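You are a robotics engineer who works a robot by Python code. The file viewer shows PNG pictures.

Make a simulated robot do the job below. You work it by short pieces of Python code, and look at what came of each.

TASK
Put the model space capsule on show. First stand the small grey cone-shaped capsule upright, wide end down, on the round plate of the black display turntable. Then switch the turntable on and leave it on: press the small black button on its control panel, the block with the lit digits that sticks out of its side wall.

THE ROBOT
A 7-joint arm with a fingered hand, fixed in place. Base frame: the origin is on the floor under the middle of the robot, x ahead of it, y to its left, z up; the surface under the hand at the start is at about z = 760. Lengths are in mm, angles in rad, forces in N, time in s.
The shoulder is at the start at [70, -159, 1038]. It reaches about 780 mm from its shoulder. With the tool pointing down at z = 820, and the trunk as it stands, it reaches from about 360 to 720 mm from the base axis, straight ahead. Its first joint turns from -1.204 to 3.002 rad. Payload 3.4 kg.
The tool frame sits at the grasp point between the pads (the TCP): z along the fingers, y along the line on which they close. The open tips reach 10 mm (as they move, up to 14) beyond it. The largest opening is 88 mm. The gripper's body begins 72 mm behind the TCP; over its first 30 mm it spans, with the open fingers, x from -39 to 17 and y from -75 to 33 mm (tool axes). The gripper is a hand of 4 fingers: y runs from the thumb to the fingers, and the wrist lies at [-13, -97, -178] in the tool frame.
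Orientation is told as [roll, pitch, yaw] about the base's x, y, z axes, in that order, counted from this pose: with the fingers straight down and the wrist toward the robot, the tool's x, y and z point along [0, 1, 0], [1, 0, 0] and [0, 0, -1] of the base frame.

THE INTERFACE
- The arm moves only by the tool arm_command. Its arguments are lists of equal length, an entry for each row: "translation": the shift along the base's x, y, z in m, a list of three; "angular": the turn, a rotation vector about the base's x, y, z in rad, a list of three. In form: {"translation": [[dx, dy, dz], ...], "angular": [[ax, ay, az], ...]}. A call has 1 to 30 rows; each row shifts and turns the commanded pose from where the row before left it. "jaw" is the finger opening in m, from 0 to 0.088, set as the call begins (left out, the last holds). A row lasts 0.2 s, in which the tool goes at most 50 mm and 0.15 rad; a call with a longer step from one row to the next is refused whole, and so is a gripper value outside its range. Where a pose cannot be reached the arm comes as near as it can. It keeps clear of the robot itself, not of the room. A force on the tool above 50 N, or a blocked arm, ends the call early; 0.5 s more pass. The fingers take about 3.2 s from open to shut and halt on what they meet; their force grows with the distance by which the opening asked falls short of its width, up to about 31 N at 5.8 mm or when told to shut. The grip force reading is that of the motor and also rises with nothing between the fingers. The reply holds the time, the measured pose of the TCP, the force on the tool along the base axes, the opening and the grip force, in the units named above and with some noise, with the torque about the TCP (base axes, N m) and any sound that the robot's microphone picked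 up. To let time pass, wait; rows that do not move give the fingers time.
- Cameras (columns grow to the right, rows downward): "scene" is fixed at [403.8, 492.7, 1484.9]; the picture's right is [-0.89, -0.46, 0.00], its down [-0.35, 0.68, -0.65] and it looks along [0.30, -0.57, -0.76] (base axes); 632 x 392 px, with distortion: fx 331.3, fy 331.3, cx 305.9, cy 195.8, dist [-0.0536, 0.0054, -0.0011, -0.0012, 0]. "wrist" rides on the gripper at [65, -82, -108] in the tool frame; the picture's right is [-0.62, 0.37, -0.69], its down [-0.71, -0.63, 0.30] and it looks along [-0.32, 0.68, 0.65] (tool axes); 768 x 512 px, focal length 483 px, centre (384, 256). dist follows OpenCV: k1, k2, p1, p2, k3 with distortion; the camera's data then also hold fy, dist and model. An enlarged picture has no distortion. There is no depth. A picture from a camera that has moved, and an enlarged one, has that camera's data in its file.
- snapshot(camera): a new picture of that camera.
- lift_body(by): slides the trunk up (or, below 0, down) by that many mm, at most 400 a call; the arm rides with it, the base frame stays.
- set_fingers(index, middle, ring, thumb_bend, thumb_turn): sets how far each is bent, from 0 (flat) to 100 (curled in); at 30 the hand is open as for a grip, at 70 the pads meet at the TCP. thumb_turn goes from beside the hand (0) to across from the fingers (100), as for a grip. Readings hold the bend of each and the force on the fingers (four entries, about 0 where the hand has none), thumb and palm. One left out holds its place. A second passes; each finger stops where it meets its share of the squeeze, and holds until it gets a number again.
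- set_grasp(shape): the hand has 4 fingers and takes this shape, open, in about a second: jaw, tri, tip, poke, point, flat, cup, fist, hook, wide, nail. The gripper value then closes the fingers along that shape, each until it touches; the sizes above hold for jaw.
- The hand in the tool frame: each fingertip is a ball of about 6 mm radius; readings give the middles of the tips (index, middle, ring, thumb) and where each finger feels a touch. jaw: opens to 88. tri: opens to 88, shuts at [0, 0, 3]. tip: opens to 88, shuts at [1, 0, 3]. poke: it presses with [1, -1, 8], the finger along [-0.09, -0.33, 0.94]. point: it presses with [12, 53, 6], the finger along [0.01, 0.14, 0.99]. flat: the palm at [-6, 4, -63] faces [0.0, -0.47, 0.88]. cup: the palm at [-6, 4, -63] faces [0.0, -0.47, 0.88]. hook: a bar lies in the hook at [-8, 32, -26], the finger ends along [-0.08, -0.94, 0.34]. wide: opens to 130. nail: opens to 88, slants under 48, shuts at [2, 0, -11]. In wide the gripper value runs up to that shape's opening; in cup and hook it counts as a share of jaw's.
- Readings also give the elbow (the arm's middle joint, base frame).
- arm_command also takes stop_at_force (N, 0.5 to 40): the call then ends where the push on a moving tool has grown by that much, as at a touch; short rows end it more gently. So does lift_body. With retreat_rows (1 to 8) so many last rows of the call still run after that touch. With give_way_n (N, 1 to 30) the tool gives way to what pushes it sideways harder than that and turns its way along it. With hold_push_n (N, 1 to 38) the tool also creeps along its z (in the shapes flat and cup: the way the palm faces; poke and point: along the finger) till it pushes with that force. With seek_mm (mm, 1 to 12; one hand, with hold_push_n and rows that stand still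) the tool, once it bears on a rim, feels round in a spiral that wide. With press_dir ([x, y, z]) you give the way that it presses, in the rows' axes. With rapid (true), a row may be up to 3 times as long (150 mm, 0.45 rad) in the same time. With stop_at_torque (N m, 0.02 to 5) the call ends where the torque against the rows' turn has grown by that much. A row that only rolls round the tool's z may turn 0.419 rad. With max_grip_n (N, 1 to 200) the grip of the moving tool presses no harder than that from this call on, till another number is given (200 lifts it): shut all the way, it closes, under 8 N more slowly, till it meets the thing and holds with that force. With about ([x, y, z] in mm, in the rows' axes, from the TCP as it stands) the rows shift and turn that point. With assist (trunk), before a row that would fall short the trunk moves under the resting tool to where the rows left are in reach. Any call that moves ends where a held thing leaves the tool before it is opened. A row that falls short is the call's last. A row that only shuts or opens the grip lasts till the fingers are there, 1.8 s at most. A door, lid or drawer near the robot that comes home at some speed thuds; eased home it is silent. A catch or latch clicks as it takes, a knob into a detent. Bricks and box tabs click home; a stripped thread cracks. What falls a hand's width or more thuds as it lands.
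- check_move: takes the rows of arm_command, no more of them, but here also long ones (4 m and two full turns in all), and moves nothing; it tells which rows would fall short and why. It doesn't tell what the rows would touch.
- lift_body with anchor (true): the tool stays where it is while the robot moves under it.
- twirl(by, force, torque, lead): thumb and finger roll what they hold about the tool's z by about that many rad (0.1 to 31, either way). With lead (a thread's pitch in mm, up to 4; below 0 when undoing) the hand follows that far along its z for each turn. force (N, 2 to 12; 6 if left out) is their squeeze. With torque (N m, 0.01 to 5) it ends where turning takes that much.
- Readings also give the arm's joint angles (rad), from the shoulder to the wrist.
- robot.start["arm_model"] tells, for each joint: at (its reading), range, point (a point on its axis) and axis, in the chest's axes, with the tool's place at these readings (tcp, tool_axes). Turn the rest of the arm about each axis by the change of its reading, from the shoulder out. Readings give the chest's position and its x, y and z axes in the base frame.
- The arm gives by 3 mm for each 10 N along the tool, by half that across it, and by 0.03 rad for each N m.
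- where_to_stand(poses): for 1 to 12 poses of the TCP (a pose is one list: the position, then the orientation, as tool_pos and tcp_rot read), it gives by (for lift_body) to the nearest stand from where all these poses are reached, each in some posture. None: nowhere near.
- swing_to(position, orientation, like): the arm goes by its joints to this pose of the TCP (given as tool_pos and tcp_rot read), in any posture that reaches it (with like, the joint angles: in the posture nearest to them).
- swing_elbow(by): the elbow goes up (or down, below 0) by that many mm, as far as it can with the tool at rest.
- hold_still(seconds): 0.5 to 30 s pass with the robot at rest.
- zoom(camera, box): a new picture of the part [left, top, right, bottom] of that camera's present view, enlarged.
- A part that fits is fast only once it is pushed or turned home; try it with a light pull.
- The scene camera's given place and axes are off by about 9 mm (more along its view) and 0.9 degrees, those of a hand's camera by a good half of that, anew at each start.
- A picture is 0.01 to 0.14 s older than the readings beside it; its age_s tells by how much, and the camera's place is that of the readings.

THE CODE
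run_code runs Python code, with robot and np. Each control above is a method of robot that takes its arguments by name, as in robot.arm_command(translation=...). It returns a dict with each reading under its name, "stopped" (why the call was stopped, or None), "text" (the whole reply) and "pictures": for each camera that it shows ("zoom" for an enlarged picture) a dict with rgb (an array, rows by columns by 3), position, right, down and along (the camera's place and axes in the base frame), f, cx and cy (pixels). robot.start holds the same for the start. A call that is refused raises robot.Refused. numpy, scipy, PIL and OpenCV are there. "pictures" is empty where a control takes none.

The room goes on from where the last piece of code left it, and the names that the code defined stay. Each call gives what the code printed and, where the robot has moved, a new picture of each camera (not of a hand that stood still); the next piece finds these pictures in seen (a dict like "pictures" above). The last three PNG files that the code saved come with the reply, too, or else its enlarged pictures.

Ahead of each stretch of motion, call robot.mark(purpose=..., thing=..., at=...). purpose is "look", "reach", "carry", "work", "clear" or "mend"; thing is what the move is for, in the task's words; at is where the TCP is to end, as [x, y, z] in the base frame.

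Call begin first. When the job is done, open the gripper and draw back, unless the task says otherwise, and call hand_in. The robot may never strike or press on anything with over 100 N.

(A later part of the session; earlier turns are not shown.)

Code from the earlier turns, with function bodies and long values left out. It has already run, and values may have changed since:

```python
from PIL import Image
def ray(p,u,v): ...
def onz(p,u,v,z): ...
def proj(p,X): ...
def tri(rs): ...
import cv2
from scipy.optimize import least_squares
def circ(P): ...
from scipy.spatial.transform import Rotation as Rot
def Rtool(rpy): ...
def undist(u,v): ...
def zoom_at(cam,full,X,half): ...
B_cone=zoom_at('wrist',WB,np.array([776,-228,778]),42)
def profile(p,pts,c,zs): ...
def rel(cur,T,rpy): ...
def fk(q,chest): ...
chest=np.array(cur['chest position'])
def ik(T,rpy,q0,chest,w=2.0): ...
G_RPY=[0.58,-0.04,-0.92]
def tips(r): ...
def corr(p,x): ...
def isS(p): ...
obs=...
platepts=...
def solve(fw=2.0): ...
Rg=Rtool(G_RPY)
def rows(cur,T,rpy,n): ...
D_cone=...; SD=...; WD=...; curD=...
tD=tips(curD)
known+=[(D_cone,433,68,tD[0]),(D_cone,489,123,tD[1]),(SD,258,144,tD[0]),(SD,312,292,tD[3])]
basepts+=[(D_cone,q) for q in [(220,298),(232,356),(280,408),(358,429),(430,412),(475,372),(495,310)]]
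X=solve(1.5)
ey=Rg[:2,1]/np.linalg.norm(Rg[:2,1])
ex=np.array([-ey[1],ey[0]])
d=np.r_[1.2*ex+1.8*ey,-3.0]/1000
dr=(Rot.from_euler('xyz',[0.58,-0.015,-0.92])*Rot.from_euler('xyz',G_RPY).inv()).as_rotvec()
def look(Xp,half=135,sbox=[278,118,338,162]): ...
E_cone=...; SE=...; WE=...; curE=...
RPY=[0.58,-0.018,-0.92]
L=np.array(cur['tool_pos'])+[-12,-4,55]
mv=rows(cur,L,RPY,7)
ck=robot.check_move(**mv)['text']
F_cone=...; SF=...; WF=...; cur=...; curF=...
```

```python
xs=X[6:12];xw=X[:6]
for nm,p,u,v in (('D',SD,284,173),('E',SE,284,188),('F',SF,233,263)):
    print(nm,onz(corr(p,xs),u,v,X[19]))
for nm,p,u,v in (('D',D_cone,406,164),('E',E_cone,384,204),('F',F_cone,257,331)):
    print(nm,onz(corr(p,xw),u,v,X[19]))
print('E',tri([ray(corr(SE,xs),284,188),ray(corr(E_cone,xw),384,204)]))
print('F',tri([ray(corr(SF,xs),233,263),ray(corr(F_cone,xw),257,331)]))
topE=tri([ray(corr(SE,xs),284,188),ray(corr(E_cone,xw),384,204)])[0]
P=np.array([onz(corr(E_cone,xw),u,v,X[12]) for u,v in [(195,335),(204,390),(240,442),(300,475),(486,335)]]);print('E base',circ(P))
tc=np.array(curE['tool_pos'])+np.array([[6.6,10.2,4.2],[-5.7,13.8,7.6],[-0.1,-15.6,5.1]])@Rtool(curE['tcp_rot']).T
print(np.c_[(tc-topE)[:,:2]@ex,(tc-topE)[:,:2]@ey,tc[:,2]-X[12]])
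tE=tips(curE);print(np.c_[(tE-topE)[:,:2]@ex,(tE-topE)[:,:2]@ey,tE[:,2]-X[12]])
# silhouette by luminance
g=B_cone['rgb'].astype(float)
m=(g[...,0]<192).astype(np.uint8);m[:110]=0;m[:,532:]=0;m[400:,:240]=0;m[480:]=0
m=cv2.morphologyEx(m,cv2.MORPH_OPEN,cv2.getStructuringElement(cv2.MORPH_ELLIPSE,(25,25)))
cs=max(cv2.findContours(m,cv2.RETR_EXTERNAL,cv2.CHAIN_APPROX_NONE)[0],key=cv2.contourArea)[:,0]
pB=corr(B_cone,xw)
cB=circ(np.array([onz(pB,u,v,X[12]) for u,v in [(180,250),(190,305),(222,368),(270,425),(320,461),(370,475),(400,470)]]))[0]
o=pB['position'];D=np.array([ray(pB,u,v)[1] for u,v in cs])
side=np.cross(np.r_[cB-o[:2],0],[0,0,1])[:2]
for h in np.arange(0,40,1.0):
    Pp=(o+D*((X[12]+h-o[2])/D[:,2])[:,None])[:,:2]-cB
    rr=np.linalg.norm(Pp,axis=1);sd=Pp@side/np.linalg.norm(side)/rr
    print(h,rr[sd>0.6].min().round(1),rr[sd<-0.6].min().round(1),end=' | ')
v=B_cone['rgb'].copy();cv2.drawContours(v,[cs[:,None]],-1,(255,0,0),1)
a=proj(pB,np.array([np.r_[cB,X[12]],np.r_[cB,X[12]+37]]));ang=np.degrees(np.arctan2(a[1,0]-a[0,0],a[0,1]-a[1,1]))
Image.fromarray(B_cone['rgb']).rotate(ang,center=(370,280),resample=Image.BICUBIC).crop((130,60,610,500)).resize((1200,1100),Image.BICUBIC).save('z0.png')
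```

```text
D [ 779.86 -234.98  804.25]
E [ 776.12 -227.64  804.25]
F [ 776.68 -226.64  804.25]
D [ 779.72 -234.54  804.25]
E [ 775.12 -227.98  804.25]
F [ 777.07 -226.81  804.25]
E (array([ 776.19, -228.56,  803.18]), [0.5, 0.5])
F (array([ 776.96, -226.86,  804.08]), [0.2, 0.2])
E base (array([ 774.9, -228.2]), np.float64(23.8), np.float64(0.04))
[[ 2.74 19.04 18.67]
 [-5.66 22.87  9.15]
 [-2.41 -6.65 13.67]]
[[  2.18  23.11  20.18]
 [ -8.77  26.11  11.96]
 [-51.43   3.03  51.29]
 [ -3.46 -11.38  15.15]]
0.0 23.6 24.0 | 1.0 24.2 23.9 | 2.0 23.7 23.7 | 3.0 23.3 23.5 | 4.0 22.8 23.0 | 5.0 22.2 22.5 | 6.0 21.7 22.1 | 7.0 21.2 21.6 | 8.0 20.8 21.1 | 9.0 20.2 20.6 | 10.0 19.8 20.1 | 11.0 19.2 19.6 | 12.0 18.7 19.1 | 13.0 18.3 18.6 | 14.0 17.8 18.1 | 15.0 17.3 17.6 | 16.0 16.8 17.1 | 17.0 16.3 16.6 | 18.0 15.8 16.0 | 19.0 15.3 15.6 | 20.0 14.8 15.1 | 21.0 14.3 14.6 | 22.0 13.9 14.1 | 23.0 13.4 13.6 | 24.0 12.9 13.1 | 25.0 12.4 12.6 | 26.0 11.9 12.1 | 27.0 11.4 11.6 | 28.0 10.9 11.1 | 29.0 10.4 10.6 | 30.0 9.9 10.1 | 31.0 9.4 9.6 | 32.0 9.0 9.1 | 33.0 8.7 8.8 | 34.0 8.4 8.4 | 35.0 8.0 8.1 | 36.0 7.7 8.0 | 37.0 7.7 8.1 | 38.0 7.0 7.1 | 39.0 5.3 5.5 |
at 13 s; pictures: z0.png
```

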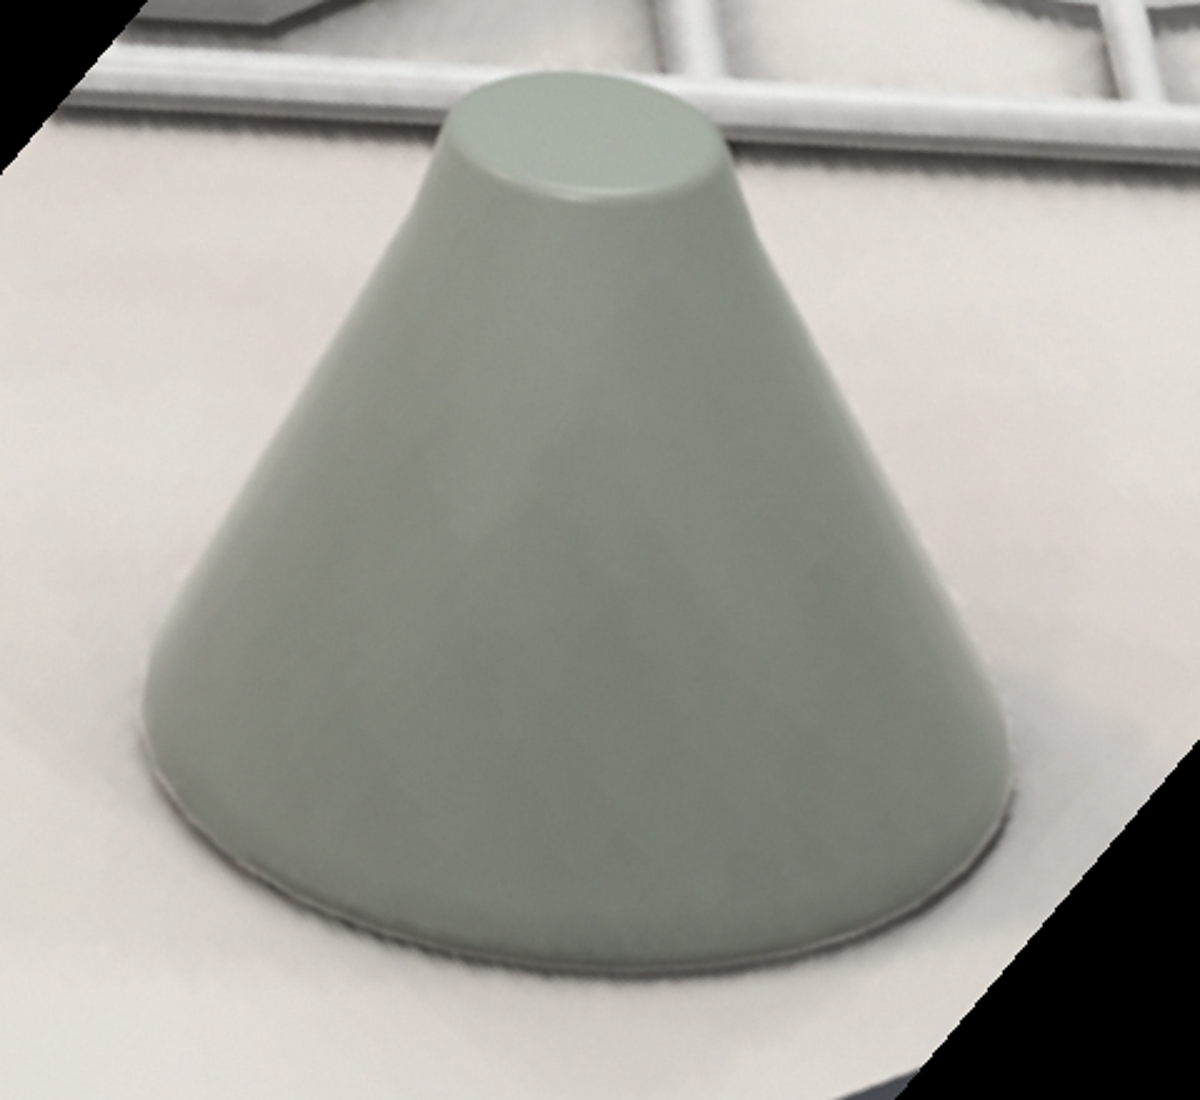

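```python
def solve2(fw=2.0,verbose=True):
    names=list(obs)
    iE=names.index('topE')
    def res(x):
        C=lambda p:corr(p,x[6:12] if isS(p) else x[:6])
        out=[x[:3]/3.5,x[3:6]/0.007,x[6:9]/7,x[9:12]/0.011]
        def e(p,u,v,X,s):
            q=C(p);d=(X-q['position'])@q['along']
            return (proj(q,X)[0]-[u,v])*d/q['f']/s
        for i,n in enumerate(names):
            X=x[17+3*i:20+3*i]
            for p,u,v in obs[n]: out.append(e(p,u,v,X,0.8))
        for p,u,v,X in known: out.append(e(p,u,v,X,fw))
        out.append([(np.linalg.norm(onz(C(p),*q,x[12])[:2]-x[17:19])-x[13])/1.2 for p,q in basepts])
        out.append([(np.linalg.norm(onz(C(p),*q,x[22])[:2]-x[14:16])-x[16])/2 for p,q in platepts])
        E=x[17+3*iE:20+3*iE];F=x[20+3*iE:23+3*iE]
        out.append([(E[2]-x[19])/.2,(F[2]-x[19])/.2])
        out.append((np.linalg.norm(tc[:,:2]-E[:2],axis=1)-(24.8-0.495*(tc[:,2]-x[12])-0.5))/0.8)
        return np.concatenate(out)
    x0=np.r_[np.zeros(12),760,24,612,-291,91,np.concatenate([tri([ray(corr(o[0],xs if isS(o[0]) else xw),*o[1:]) for o in obs[n]])[0] for n in names])]
    s=least_squares(res,x0,x_scale='jac');x=s.x
    sd=np.sqrt(np.diag(np.linalg.inv(s.jac.T@s.jac)))
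    print('chi2',(s.fun**2).sum().round(1),len(s.fun),'wrist',x[:3],np.degrees(x[3:6]),'scene',x[6:9],np.degrees(x[9:12]),'touch res',s.fun[-3:])
    print('table z,R',x[12:14],sd[12].round(1),'plate',x[14:17])
    pts={n:x[17+3*i:20+3*i] for i,n in enumerate(names)}
    for i,n in enumerate(names):
        if n in('top','dot','btn') or n.startswith('top'): print(' ',n,pts[n],sd[17+3*i:20+3*i])
    return x,pts
obs['topE']=[(SE,284,188),(E_cone,384,204)];obs['topF']=[(SF,233,263),(F_cone,257,331)]
obs['spike']+=[(WE,302,131.5),(WF,282,186)]
obs['corner']+=[(WE,462.5,169),(WF,425,212)]
for fw in (50,2): X2,PTS=solve2(fw)
def intool(p,r,u,v,xp):
    R=Rtool(r['tcp_rot']);o,d=ray(corr(p,X2[:6]),u,v);o=R.T@(o-np.array(r['tool_pos']));d=R.T@d
    return o+d*(xp-o[0])/d[0]
print('E index DIP,PIP',intool(E_cone,curE,436,70,13),intool(WE,curE,423,215,13),'tip',curE['fingertips'][0])
print('E thumb IP',intool(E_cone,curE,338,389,7),'tip',curE['fingertips'][3])
print('D index DIP,PIP',intool(WD,curD,391,222,13),intool(WD,curD,441,194,13),'tip',curD['fingertips'][0],intool(D_cone,curD,433,68,7.4))
print('F index DIP,PIP',intool(F_cone,curF,367,163,13.5),intool(F_cone,curF,481,78,13.5),'tip',curF['fingertips'][0],intool(F_cone,curF,329,243,7.9))
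zz=robot.zoom(camera='wrist',box=[270,275,460,430])['pictures']['zoom'];Image.fromarray(np.clip((zz['rgb']/255.)**0.6*255,0,255).astype(np.uint8)).save('z0.png')
zz=robot.zoom(camera='scene',box=[294,118,330,142])['pictures']['zoom'];Image.fromarray(np.clip((zz['rgb']/255.)**0.6*255,0,255).astype(np.uint8)).save('z1.png')
```

```text
chi2 69.1 166 wrist [ 3.68 -1.07 13.77] [-0.23  0.54  0.87] scene [ 3.15 -5.64  3.44] [-0.26 -0.13  0.82] touch res [ 0.08  0.75 -0.84]
table z,R [761.42  23.87] 1.0 plate [ 620.2  -298.16   90.53]
  top [ 784.56 -239.18  798.15] [1.04 0.94 1.13]
  dot [ 621.35 -216.22  797.93] [1.35 1.27 1.46]
  btn [ 601.03 -197.16  784.82] [1.41 1.35 1.66]
  topE [ 781.46 -233.14  798.08] [0.95 0.84 1.15]
  topF [ 781.89 -230.99  798.16] [1.19 1.15 1.15]
chi2 73.7 166 wrist [ 5.04 -0.62 14.26] [-0.26  0.41  0.75] scene [ 4.92 -8.24  4.37] [-0.38 -0.12  0.64] touch res [ 0.25  0.17 -1.13]
table z,R [761.43  23.77] 0.8 plate [ 619.48 -299.02   90.27]
  top [ 783.6  -239.96  798.22] [0.71 0.75 0.88]
  dot [ 620.52 -217.28  798.59] [1.16 0.94 1.24]
  btn [ 600.16 -198.31  785.63] [1.2  0.99 1.44]
  topE [ 780.57 -233.86  798.15] [0.67 0.64 0.89]
  topF [ 780.92 -231.81  798.22] [0.9  0.98 0.9 ]
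E index DIP,PIP [13.   25.16 -4.12] [ 13.    36.22 -22.72] tip [6.9, 14.3, 2.7]
E thumb IP [  7.   -29.11 -12.54] tip [-0.1, -20.3, 3.2]
D index DIP,PIP [13.   45.4  -5.11] [ 13.    47.37 -25.36] tip [7.4, 36.5, 4.2] [ 7.4  38.71  5.81]
F index DIP,PIP [13.5  15.84 -4.23] [ 13.5   26.48 -23.15] tip [7.9, 4.8, 3.7] [7.9  7.13 4.92]
at 13 s; pictures: z0.png, z1.png
```

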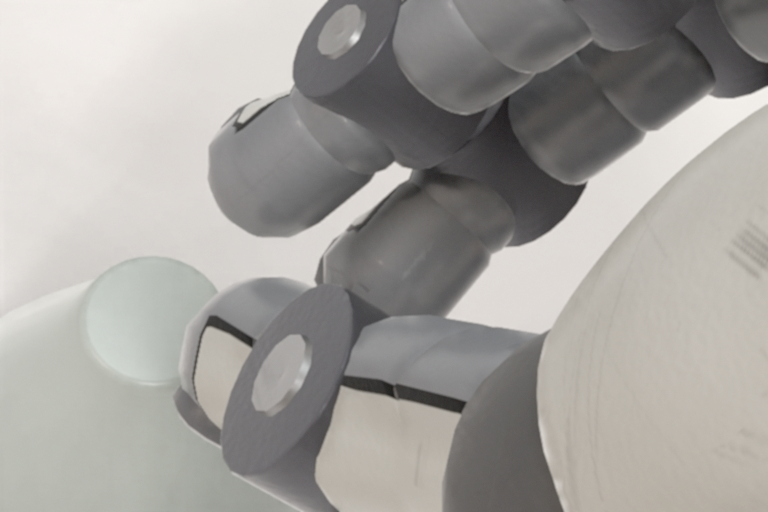

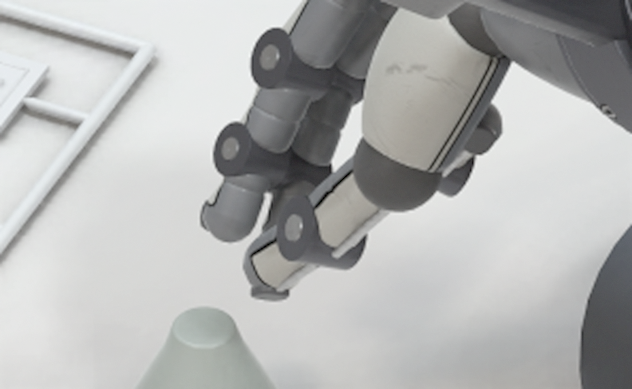

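```python
X=X2
RPY=[0.58,-0.025,-0.92]
GT=np.r_[PTS['topF'][:2]-(Rtool(RPY)@np.array([0,-1.3,3.3]))[:2],776.5];print(GT)
mv=rows(cur,GT,RPY,12)
ck=robot.check_move(**mv)['text'];print(ck)
if ck.startswith('every'):
    robot.mark(purpose='mend',thing='small grey cone-shaped capsule',at=list(GT))
    r=robot.arm_command(**mv,jaw=0.056,stop_at_force=4);print(r['text']);cur=r;curG=r
    WG,G_cone,SG=look([781,-232,778])
    tG=tips(cur)-np.r_[PTS['topF'][:2],X[12]];print(np.c_[tG[:,:2]@ex,tG[:,:2]@ey,tG[:,2]])
```

```text
[ 780.23 -233.89  776.5 ]
every row is in reach
fingertips at the last pose, as now bent (base frame): [[790.0, -233.0, 778.0], [779.0, -241.0, 771.0], [742.0, -255.0, 804.0], [776.0, -227.0, 775.0]]
t: 16.3
tool_pos: [779.8, -234.6, 776.2]
tcp_rot: [0.579, -0.025, -0.919]
force: [0.4, -0.5, -0.7]
ft_torque: [0.01, -0.04, 0.02]
finger_gap: 55.4
finger_force: 0.0
shape: tri
bend: [44.0, 45.0, 95.0, 45.0, 99.0]
finger forces: [0.0, 0.1, 0.0, 0.1, 0.0, 0.1]
fingertips: [[7.3, 33.7, 3.3], [-7.8, 34.0, 3.1], [-22.1, -6.4, -45.6], [-0.4, -35.3, 2.2]]
joint angles: [1.824, 0.084, -0.094, 0.564, -0.255, -0.428, 1.222]
elbow: [348.1, -186.6, 979.6]
joints allow a turn about the tool's z of: [0.175, -0.698]
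trunk travel left (down, up): [-560.0, 280.0]
chest position: [1.6, -0.6, 937.1]
chest axes: [[1.0, 0.0, -0.0013], [0.0, 1.0, 0.001], [0.0013, -0.001, 1.0]]
[[  5.37  35.19  16.85]
 [ -7.38  35.7    8.76]
 [-46.04  -5.47  40.68]
 [ -1.75 -33.7   11.83]]
at 16 s; pictures: scene, wrist, z0.png, z1.png
```

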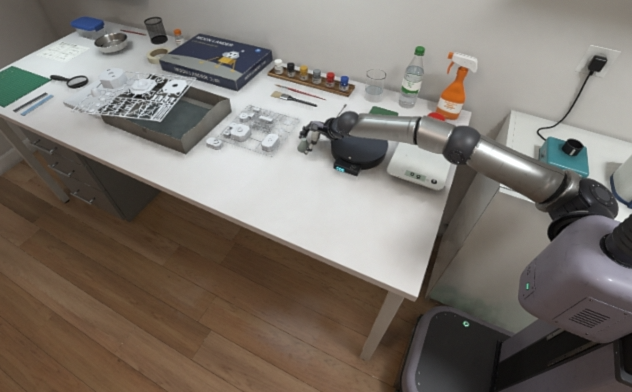

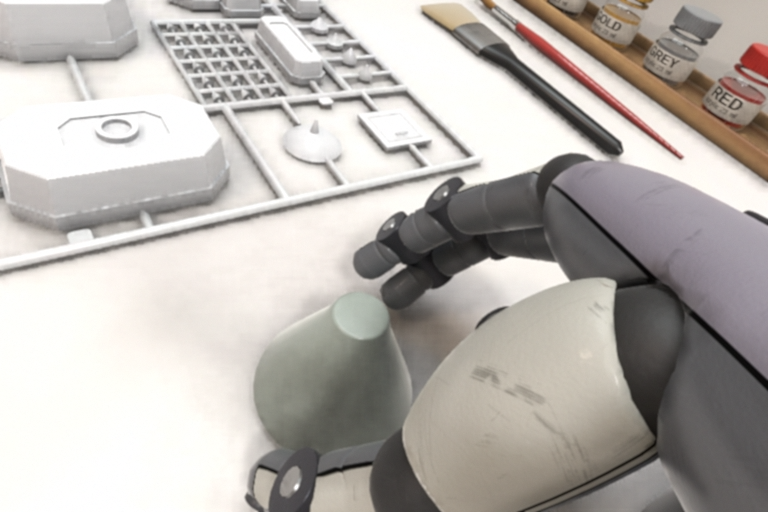

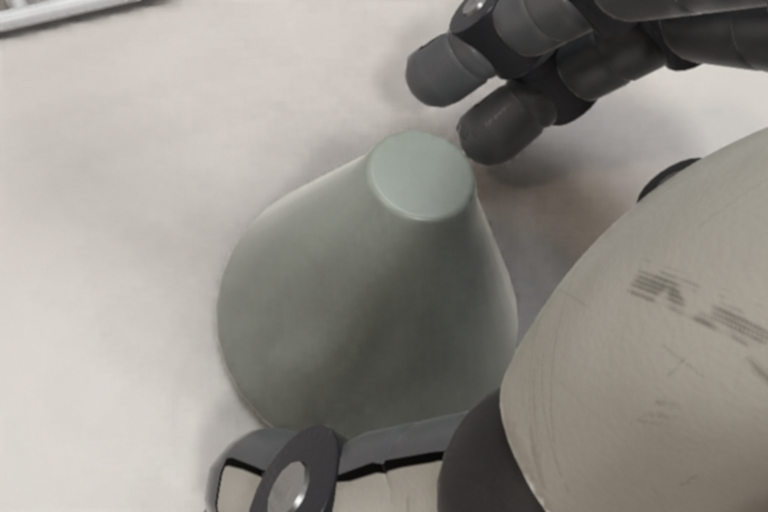

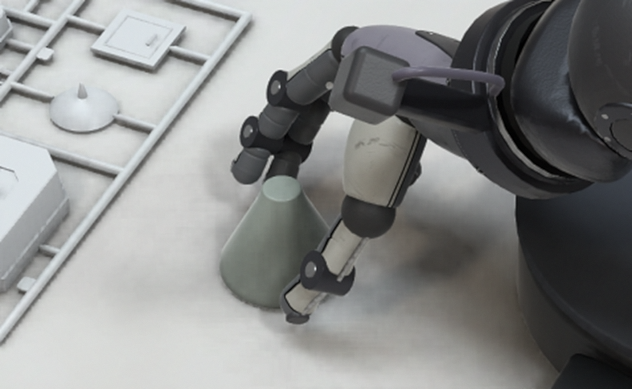

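```python
d=np.r_[1.2*ex,0]/1000
robot.mark(purpose='mend',thing='small grey cone-shaped capsule',at=list(np.array(cur['tool_pos'])+d*1000))
r=robot.arm_command(translation=[list(d)]+[[0,0,0]]*5,angular=[[0,0,0]]*6,jaw=0.0,max_grip_n=12);print(r['text'])
r=robot.hold_still(seconds=0.6);print(r['text']);cur=r;curH=r
WH,H_cone,SH=look([781,-232,778])
```

```text
t: 18.1
tool_pos: [781.9, -232.7, 776.4]
tcp_rot: [0.579, -0.025, -0.919]
force: [-0.3, -0.2, 0.4]
mean force: [0.15, 0.02, 0.32]
ft_torque: [-0.02, 0.0, -0.01]
finger_gap: 29.7
finger_force: 8.2
shape: tri
bend: [60.0, 56.0, 97.0, 55.0, 100.0]
finger forces: [2.2, 2.4, 0.1, 0.0, 4.6, 0.0]
fingertips: [[7.0, 16.8, 2.4], [-6.4, 21.2, 3.4], [-21.1, -5.9, -49.5], [0.3, -25.1, 4.3]]
touch: [[4.9, 12.4, 3.7], [-8.8, 17.7, 5.2], -, [-0.5, -21.0, 3.7]]
joint angles: [1.803, 0.086, -0.089, 0.525, -0.251, -0.445, 1.216]
elbow: [347.9, -185.0, 973.9]
joints allow a turn about the tool's z of: [0.0, -0.698]
trunk travel left (down, up): [-560.0, 280.0]
chest position: [1.4, -0.5, 937.1]
chest axes: [[1.0, 0.0, -0.001], [0.0, 1.0, 0.0009], [0.001, -0.0009, 1.0]]
t: 18.7
tool_pos: [782.0, -232.6, 776.9]
tcp_rot: [0.579, -0.025, -0.919]
force: [0.3, 0.2, 2.3]
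mean force: [0.36, 0.28, 1.21]
ft_torque: [-0.03, -0.02, -0.01]
finger_gap: 27.9
finger_force: 10.1
shape: tri
bend: [61.0, 56.0, 100.0, 55.0, 100.0]
finger forces: [4.0, 4.9, 0.0, 0.0, 8.6, 0.1]
fingertips: [[7.0, 15.8, 2.4], [-7.7, 21.2, 3.1], [-20.5, -6.2, -52.2], [0.4, -24.3, 2.3]]
touch: [[4.2, 12.7, 3.6], [-8.9, 17.7, 6.2], -, [-1.7, -20.9, 3.5]]
joint angles: [1.803, 0.086, -0.089, 0.525, -0.251, -0.445, 1.216]
elbow: [347.9, -185.0, 973.9]
trunk travel left (down, up): [-560.0, 280.0]
chest position: [1.3, -0.4, 937.1]
chest axes: [[1.0, 0.0, -0.001], [0.0, 1.0, 0.0009], [0.001, -0.0009, 1.0]]
at 19 s; pictures: scene, wrist, z0.png, z1.png
```

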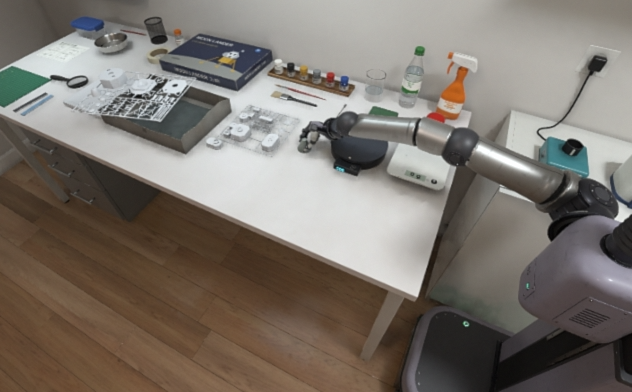

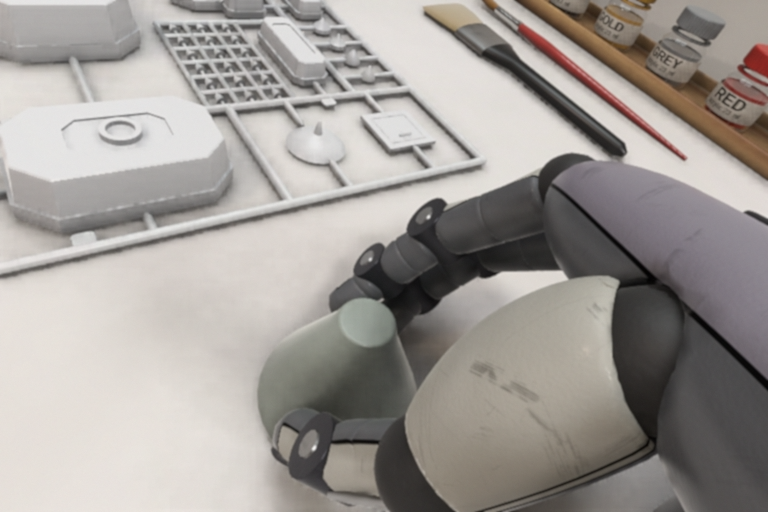

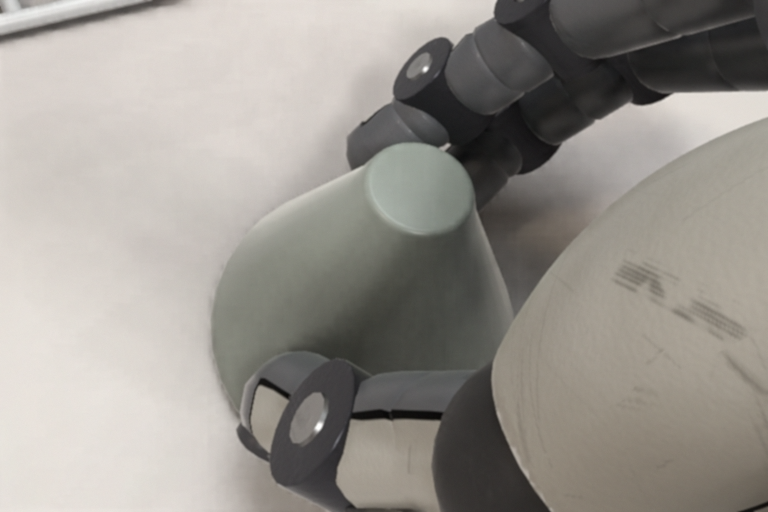

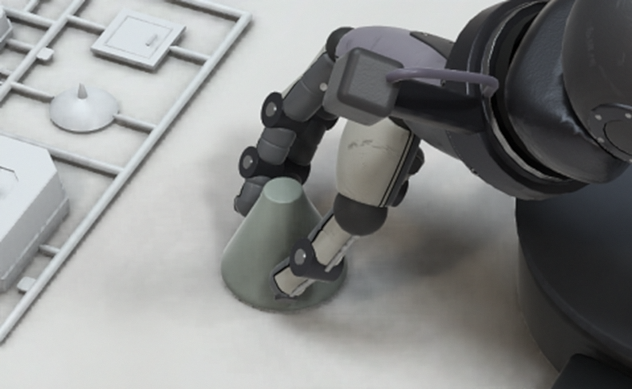

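```python
robot.mark(purpose='carry',thing='small grey cone-shaped capsule',at=[619,-301,814])
r=robot.arm_command(translation=[[-0.0005,0,0.001]]*4+[[0,0,0]]*3,angular=[[0,0,0]]*7);print(r['text']);cur=r;curI=r
WI,I_cone,SI=look([781,-232,780])
```

```text
t: 20.3
tool_pos: [779.2, -233.6, 781.5]
tcp_rot: [0.579, -0.025, -0.919]
force: [0.7, 0.2, -0.2]
mean force: [-0.33, -0.3, -0.81]
ft_torque: [0.03, -0.03, -0.02]
finger_gap: 24.7
finger_force: 12.0
shape: tri
bend: [62.0, 57.0, 100.0, 56.0, 100.0]
finger forces: [4.3, 5.1, 0.1, 0.0, 9.2, 0.0]
fingertips: [[6.8, 14.4, 3.3], [-7.3, 20.2, 4.0], [-21.2, -2.5, -54.9], [-0.2, -23.1, 3.6]]
touch: [[5.0, 10.6, 3.7], [-7.6, 16.3, 6.3], -, [-0.9, -20.5, 4.1]]
joint angles: [1.834, 0.082, -0.094, 0.572, -0.253, -0.429, 1.222]
elbow: [344.9, -185.2, 983.4]
joints allow a turn about the tool's z of: [0.175, -0.698]
trunk travel left (down, up): [-560.0, 280.0]
chest position: [1.6, -0.6, 937.1]
chest axes: [[1.0, 0.0, -0.0013], [0.0, 1.0, 0.001], [0.0013, -0.001, 1.0]]
at 20 s; pictures: scene, wrist, z0.png, z1.png
```

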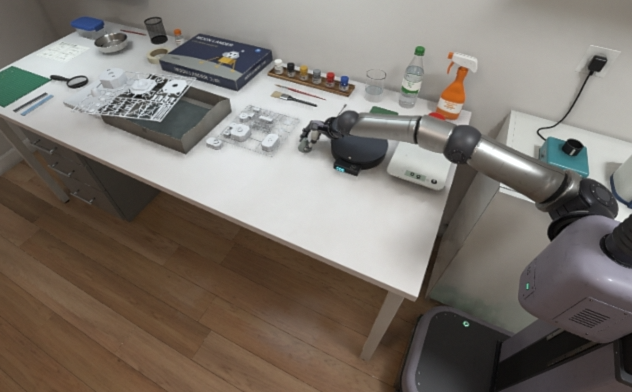

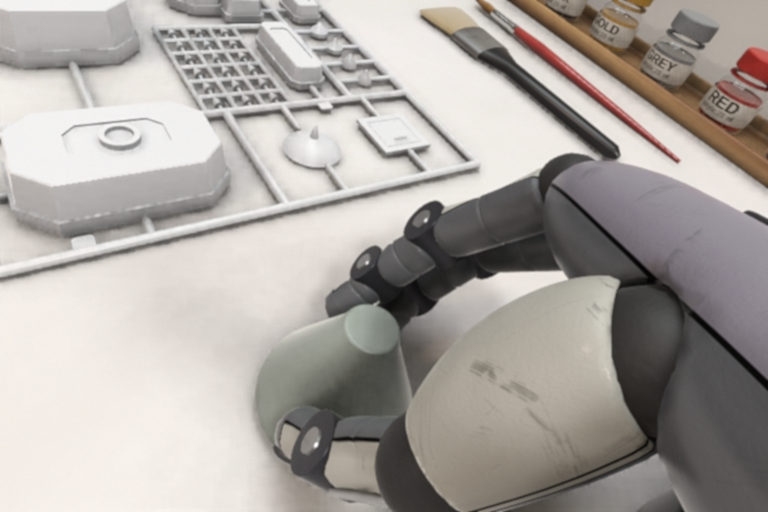

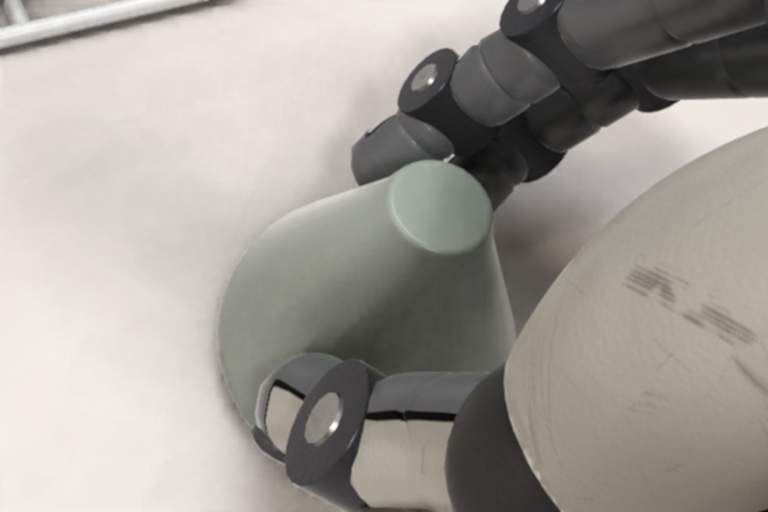

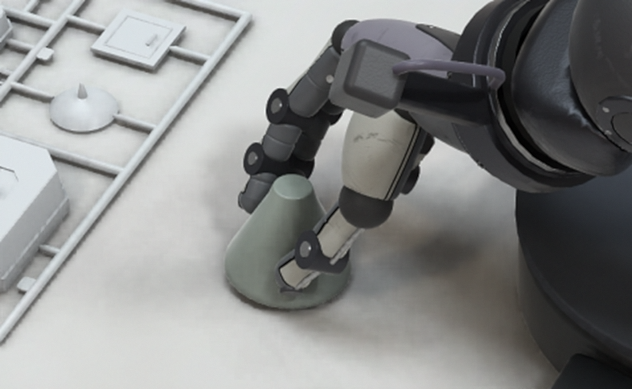

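```python
r=robot.hold_still(seconds=1.5);print(r['text']);cur=r;curJ=r
WJ,J_cone,SJ=look([781,-232,780])
```

```text
t: 21.8
tool_pos: [779.2, -233.6, 781.6]
tcp_rot: [0.577, -0.027, -0.92]
force: [0.2, 0.8, -0.8]
mean force: [0.09, 0.15, -0.25]
ft_torque: [0.03, 0.0, -0.02]
finger_gap: 24.8
finger_force: 12.3
shape: tri
bend: [62.0, 57.0, 100.0, 56.0, 100.0]
finger forces: [4.2, 5.4, 0.1, 0.0, 9.3, 0.0]
fingertips: [[6.8, 14.4, 3.3], [-7.3, 20.2, 4.0], [-21.2, -2.5, -54.9], [-0.2, -23.1, 3.6]]
touch: [[4.6, 11.7, 3.5], [-8.8, 16.6, 5.7], -, [-1.3, -20.3, 4.2]]
joint angles: [1.834, 0.082, -0.094, 0.572, -0.253, -0.429, 1.222]
elbow: [344.9, -185.2, 983.4]
trunk travel left (down, up): [-560.0, 280.0]
chest position: [1.6, -0.6, 937.1]
chest axes: [[1.0, 0.0, -0.0013], [0.0, 1.0, 0.001], [0.0013, -0.001, 1.0]]
at 22 s; pictures: scene, wrist, z0.png, z1.png
```

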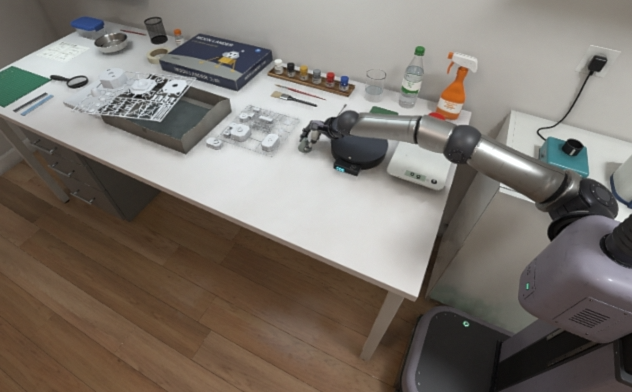

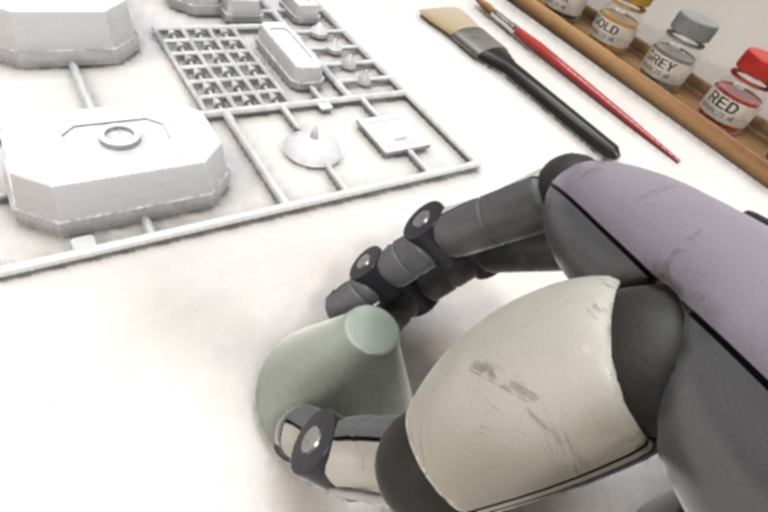

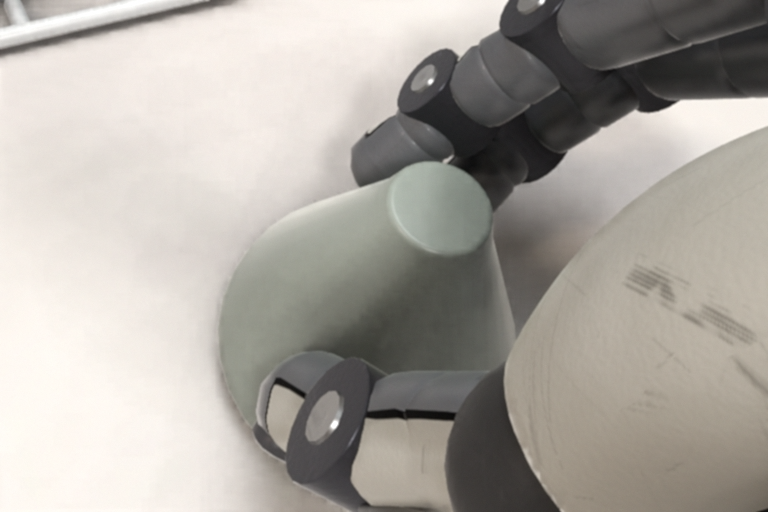

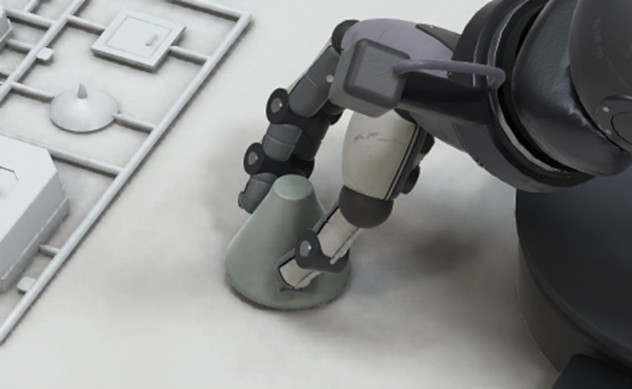

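```python
robot.mark(purpose='carry',thing='small grey cone-shaped capsule',at=[619,-301,816])
dz=[1,1.5,2,2.5,2.5,2,1]
r=robot.arm_command(translation=[[-0.0004*k,0,0.001*k] for k in dz],angular=[[0,0,0]]*len(dz));print(r['text']);cur=r;curK=r
WK,K_cone,SK=look([776,-232,792])
```

```text
t: 23.6
tool_pos: [774.0, -232.9, 793.0]
tcp_rot: [0.58, -0.026, -0.918]
force: [-0.1, 0.0, -0.5]
ft_torque: [0.0, 0.02, -0.01]
finger_gap: 24.0
finger_force: 11.9
shape: tri
bend: [62.0, 58.0, 100.0, 56.0, 100.0]
finger forces: [4.0, 5.0, 0.1, 0.0, 8.7, 0.0]
fingertips: [[6.8, 14.4, 3.3], [-7.2, 19.4, 2.7], [-21.2, -2.5, -54.9], [0.7, -21.5, 3.6]]
touch: [[5.5, 12.1, 3.3], [-8.0, 15.8, 5.6], -, [-1.1, -19.2, 4.0]]
joint angles: [1.906, 0.077, -0.106, 0.668, -0.255, -0.403, 1.227]
elbow: [342.4, -183.5, 1001.5]
joints allow a turn about the tool's z of: [0.175, -0.698]
trunk travel left (down, up): [-560.0, 280.0]
chest position: [1.6, -0.6, 937.1]
chest axes: [[1.0, 0.0, -0.0013], [0.0, 1.0, 0.001], [0.0013, -0.001, 1.0]]
at 24 s; pictures: scene, wrist, z0.png, z1.png
```

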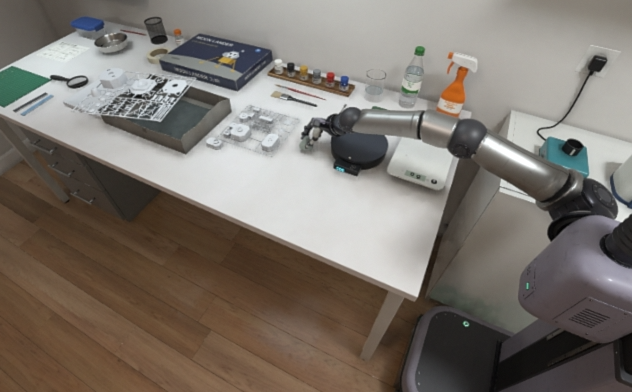

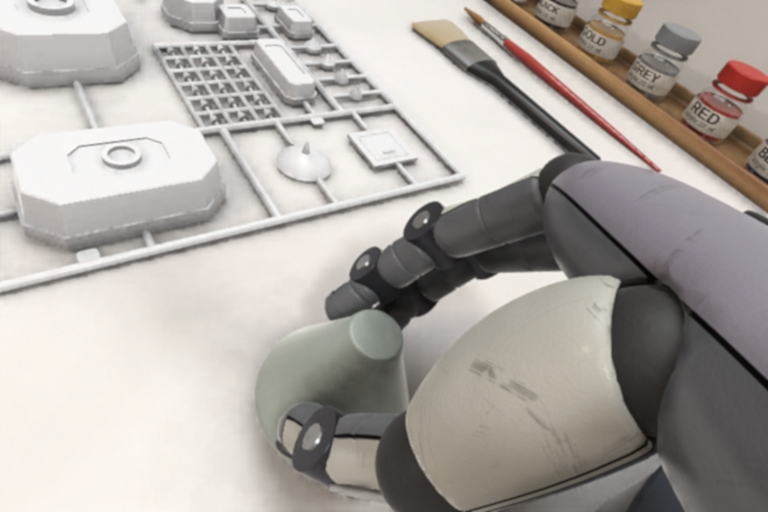

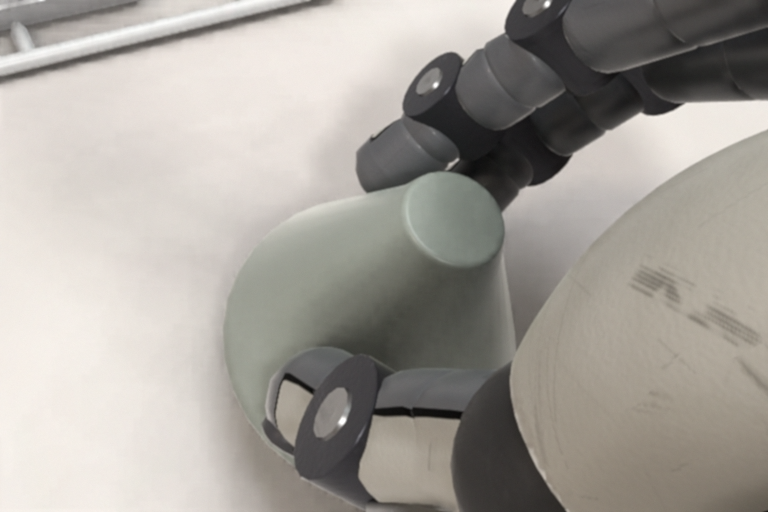

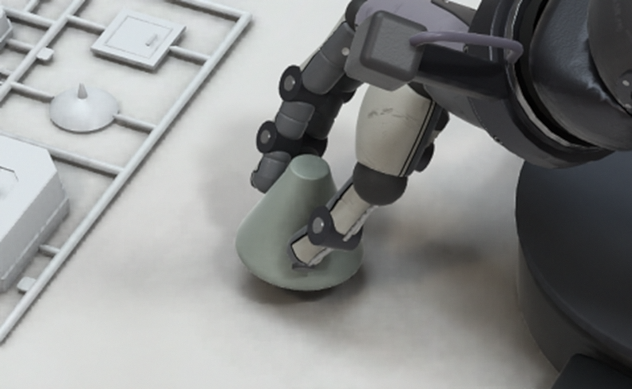

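```python
xw=X[:6];xs=X[6:12]
def fitcone(tops,rims,b0):
    an=np.linspace(0,2*np.pi,720)
    def mk(x):
        R=Rot.from_rotvec([x[3],x[4],0]).as_matrix()
        return x[:3]+R[:,2]*36.8, x[:3]+np.c_[23.8*np.cos(an),23.8*np.sin(an),0.8+0*an]@R.T,R
    def f(x):
        T,C,R=mk(x);o=[]
        for p,u,v in tops:
            q=corr(p,xs if isS(p) else xw);o+=list((proj(q,T)[0]-[u,v])*((T-q['position'])@q['along'])/q['f'])
        for p,pts in rims:
            q=corr(p,xs if isS(p) else xw);U=proj(q,C).astype(np.float32);k=((x[:3]-q['position'])@q['along'])/q['f']
            o+=[cv2.pointPolygonTest(U[:,None],(float(a),float(b)),True)*k for a,b in pts]
        return o
    x0=np.r_[b0,0,0];sc_=np.array([1,1,1,.03,.03])
    s=least_squares(lambda y:f(x0+(y-10)*sc_),np.ones(5)*10,diff_step=1e-2);x=x0+(s.x-10)*sc_
    T,C,R=mk(x);print('base',x[:3],'axis',R[:,2],'lat/close tilt',(R[:2,2]@ex).round(3),(R[:2,2]@ey).round(3),'lowest',C[:,2].min().round(1),'rms',np.sqrt(np.mean(s.fun**2)).round(2))
    return x[:3],R[:,2]
bJ,aJ=fitcone([(J_cone,440,208),(SJ,292,187)],[(J_cone,[(219,335),(230,280),(228,388),(255,428)]),(SJ,[(225,266),(240,293),(288,308),(330,298)])],[779,-231,763])
bK,aK=fitcone([(K_cone,453,219),(SK,309,167)],[(K_cone,[(224,335),(238,272),(234,392),(258,432)]),(SK,[(236,243),(252,273),(305,290),(345,280),(362,258)])],[775,-231,774])
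print('base rel tcp',bK-cur['tool_pos'])
from scipy.interpolate import PchipInterpolator
def path_rows(cur,way,rpys,n):
    Pn=np.array([cur['tool_pos']]+list(way),float);E=np.array([cur['tcp_rot']]+list(rpys),float)
    u=np.r_[0,np.cumsum(np.linalg.norm(np.diff(Pn,axis=0),axis=1))];u/=u[-1]
    s=np.linspace(0,1,n+1);s=3*s**2-2*s**3
    Pp=PchipInterpolator(u,Pn)(s);Rr=Rot.from_euler('xyz',PchipInterpolator(u,E)(s))
    return dict(translation=(np.diff(Pp,axis=0)/1000).tolist(),angular=[list((Rr[i+1]*Rr[i].inv()).as_rotvec()) for i in range(n)]),Pp
for yaw in (-0.92,-0.7,-1.15):
    mv,Pp=path_rows(cur,[[764,-236,822],[730,-251,835],[650,-287,832],[619,-301,826]],[[0.57,-0.02,-0.92],[0.53,-0.02,-0.92+(yaw+.92)*.2],[0.45,-0.02,-0.92+(yaw+.92)*.8],[0.42,-0.02,yaw]],15)
    print(yaw,robot.check_move(**mv)['text'])
print(Pp)
```

```text
base [ 777.74 -231.73  762.57] axis [-0.03 -0.05  1.  ] lat/close tilt -0.052 0.022 lowest 762.0 rms 0.37
base [ 773.62 -232.33  772.46] axis [-0.08 -0.09  0.99] lat/close tilt -0.118 0.02 lowest 770.4 rms 0.56
base rel tcp [ -0.38   0.57 -20.54]
-0.92 every row is in reach
fingertips at the last pose, as now bent (base frame): [[634.0, -308.0, 826.0], [626.0, -320.0, 821.0], [583.0, -324.0, 868.0], [606.0, -283.0, 823.0]]
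-0.7 every row is in reach
fingertips at the last pose, as now bent (base frame): [[635.0, -304.0, 826.0], [630.0, -318.0, 821.0], [589.0, -331.0, 868.0], [603.0, -286.0, 823.0]]
-1.15 every row is in reach
fingertips at the last pose, as now bent (base frame): [[632.0, -311.0, 826.0], [622.0, -321.0, 821.0], [579.0, -315.0, 868.0], [611.0, -281.0, 823.0]]
[[ 774.   -232.9   793.  ]
 [ 773.72 -232.93  795.94]
 [ 772.32 -233.28  803.89]
 [ 768.72 -234.42  814.51]
 [ 762.47 -236.55  823.46]
 [ 749.65 -242.07  830.73]
 [ 732.2  -250.01  834.93]
 [ 715.29 -257.57  834.88]
 [ 697.77 -265.44  834.46]
 [ 680.4  -273.28  833.78]
 [ 663.99 -280.69  832.91]
 [ 649.3  -287.31  831.95]
 [ 636.93 -292.9   830.16]
 [ 627.37 -297.22  828.03]
 [ 621.19 -300.01  826.53]
 [ 619.   -301.    826.  ]]
at 24 s; pictures: scene, wrist
```

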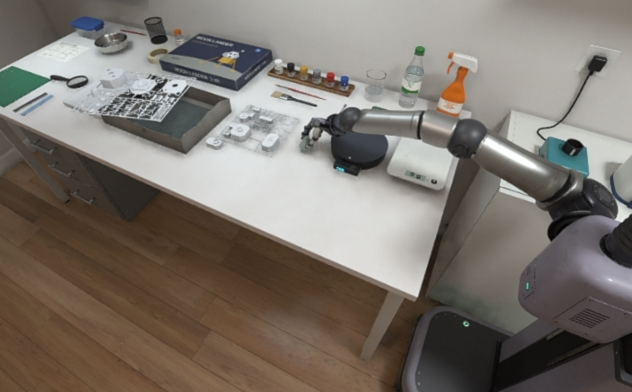

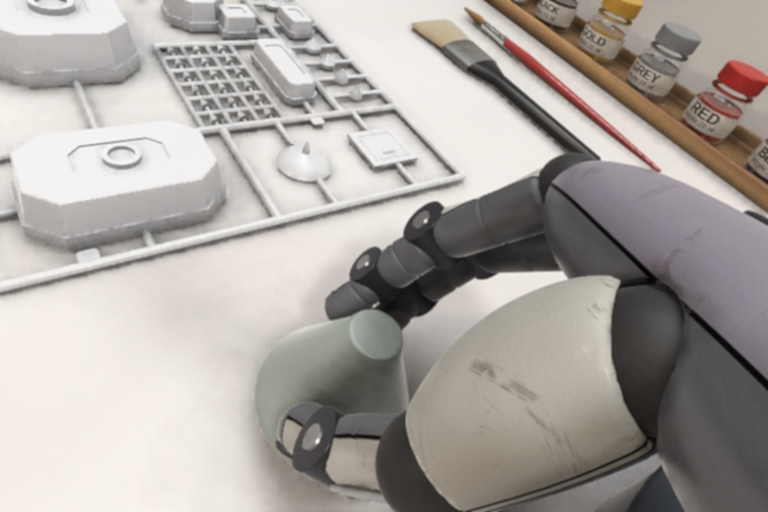

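```python
mv,Pp=path_rows(cur,[[764,-236,823],[730,-251,837],[650,-286,834],[619,-299,828]],[[0.57,-0.02,-0.91],[0.54,-0.02,-0.82],[0.46,-0.01,-0.64],[0.42,-0.01,-0.6]],14)
ck=robot.check_move(**mv)['text'];print(ck)
if ck.startswith('every'):
    robot.mark(purpose='carry',thing='small grey cone-shaped capsule',at=[619,-299,820])
    r=robot.arm_command(**mv);print(r['text']);cur=r;curL=r
    WL,L_cone,SL=look(np.array(cur['tool_pos']),sbox=[325,110,400,162])
```

```text
every row is in reach
fingertips at the last pose, as now bent (base frame): [[635.0, -301.0, 828.0], [631.0, -315.0, 823.0], [592.0, -332.0, 870.0], [601.0, -286.0, 825.0]]
t: 25.9
tool_pos: [669.9, -278.8, 835.4]
tcp_rot: [0.481, -0.011, -0.679]
force: [-0.4, -0.2, 0.0]
ft_torque: [0.0, 0.0, -0.02]
finger_gap: 0.7
finger_force: 0.0
shape: tri
bend: [70.0, 70.0, 95.0, 68.0, 100.0]
finger forces: [0.0, 0.0, 0.0, 0.0, 0.0, 0.1]
fingertips: [[7.8, 3.4, 3.1], [-7.8, 4.1, 2.5], [-21.3, -5.4, -46.4], [-0.7, -8.0, 2.2]]
joint angles: [2.393, 0.346, -0.01, 1.337, -0.379, -0.246, 0.822]
elbow: [270.2, -250.9, 1110.6]
joints allow a turn about the tool's z of: [1.047, -1.571]
trunk travel left (down, up): [-560.0, 280.0]
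chest position: [1.3, -0.8, 937.1]
chest axes: [[1.0, 0.0, -0.0009], [0.0, 1.0, 0.0013], [0.0009, -0.0013, 1.0]]
stopped in row 10: the held thing left the tool; the commanded pose is now the measured one
at 26 s; pictures: scene, wrist, z0.png, z1.png
```

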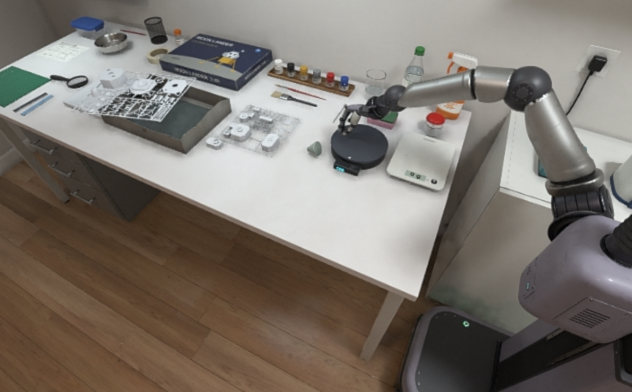

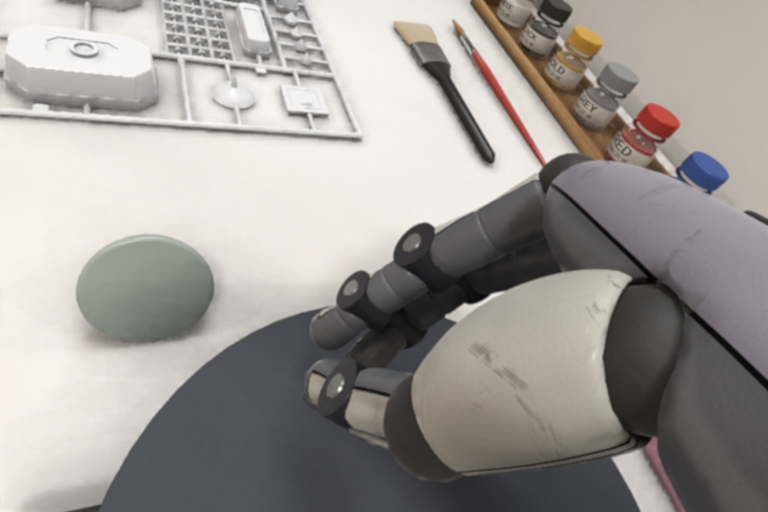

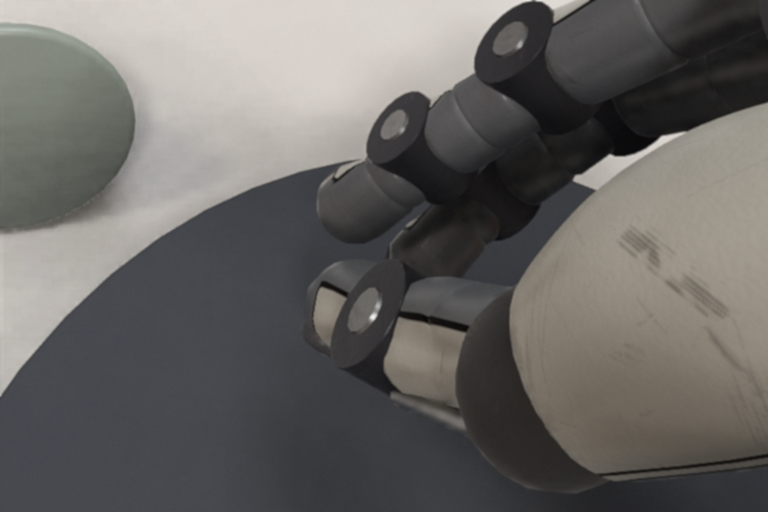

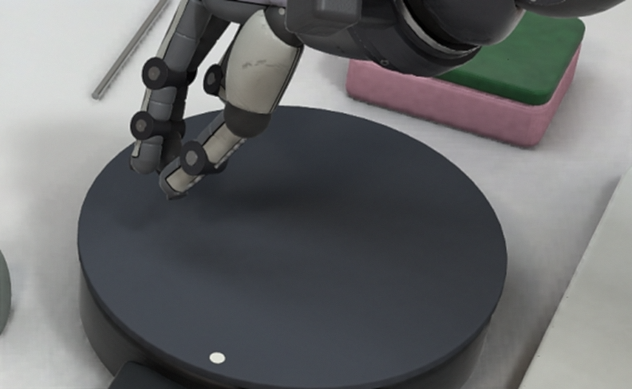

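```python
r=robot.hold_still(seconds=1.0);print(r['text']);cur=r;curM=r
WM=robot.snapshot(camera='wrist')['pictures']['wrist']
SM=robot.zoom(camera='scene',box=[290,130,345,168])['pictures']['zoom']
SM0=robot.zoom(camera='scene',box=[285,105,405,190])['pictures']['zoom']
Image.fromarray(SM['rgb']).save('z0.png');Image.fromarray(SM0['rgb']).save('z1.png')
```

```text
t: 26.9
tool_pos: [670.1, -278.7, 835.4]
tcp_rot: [0.479, -0.011, -0.678]
force: [0.0, 0.1, -0.3]
mean force: [0.06, 0.2, 0.03]
ft_torque: [0.0, 0.02, 0.02]
finger_gap: 0.0
finger_force: 3.3
shape: tri
bend: [70.0, 71.0, 99.0, 70.0, 100.0]
finger forces: [0.0, 0.0, 0.0, 0.0, 0.0, 0.0]
fingertips: [[6.5, 0.1, 2.8], [-7.5, 1.6, 3.1], [-20.7, -4.8, -51.1], [-1.0, -6.0, 3.2]]
joint angles: [2.391, 0.344, -0.01, 1.335, -0.379, -0.25, 0.822]
elbow: [270.2, -250.9, 1110.6]
trunk travel left (down, up): [-560.0, 280.0]
chest position: [1.2, -0.8, 937.1]
chest axes: [[1.0, 0.0, -0.0009], [0.0, 1.0, 0.0013], [0.0009, -0.0013, 1.0]]
at 27 s; pictures: scene, wrist, z0.png, z1.png
```

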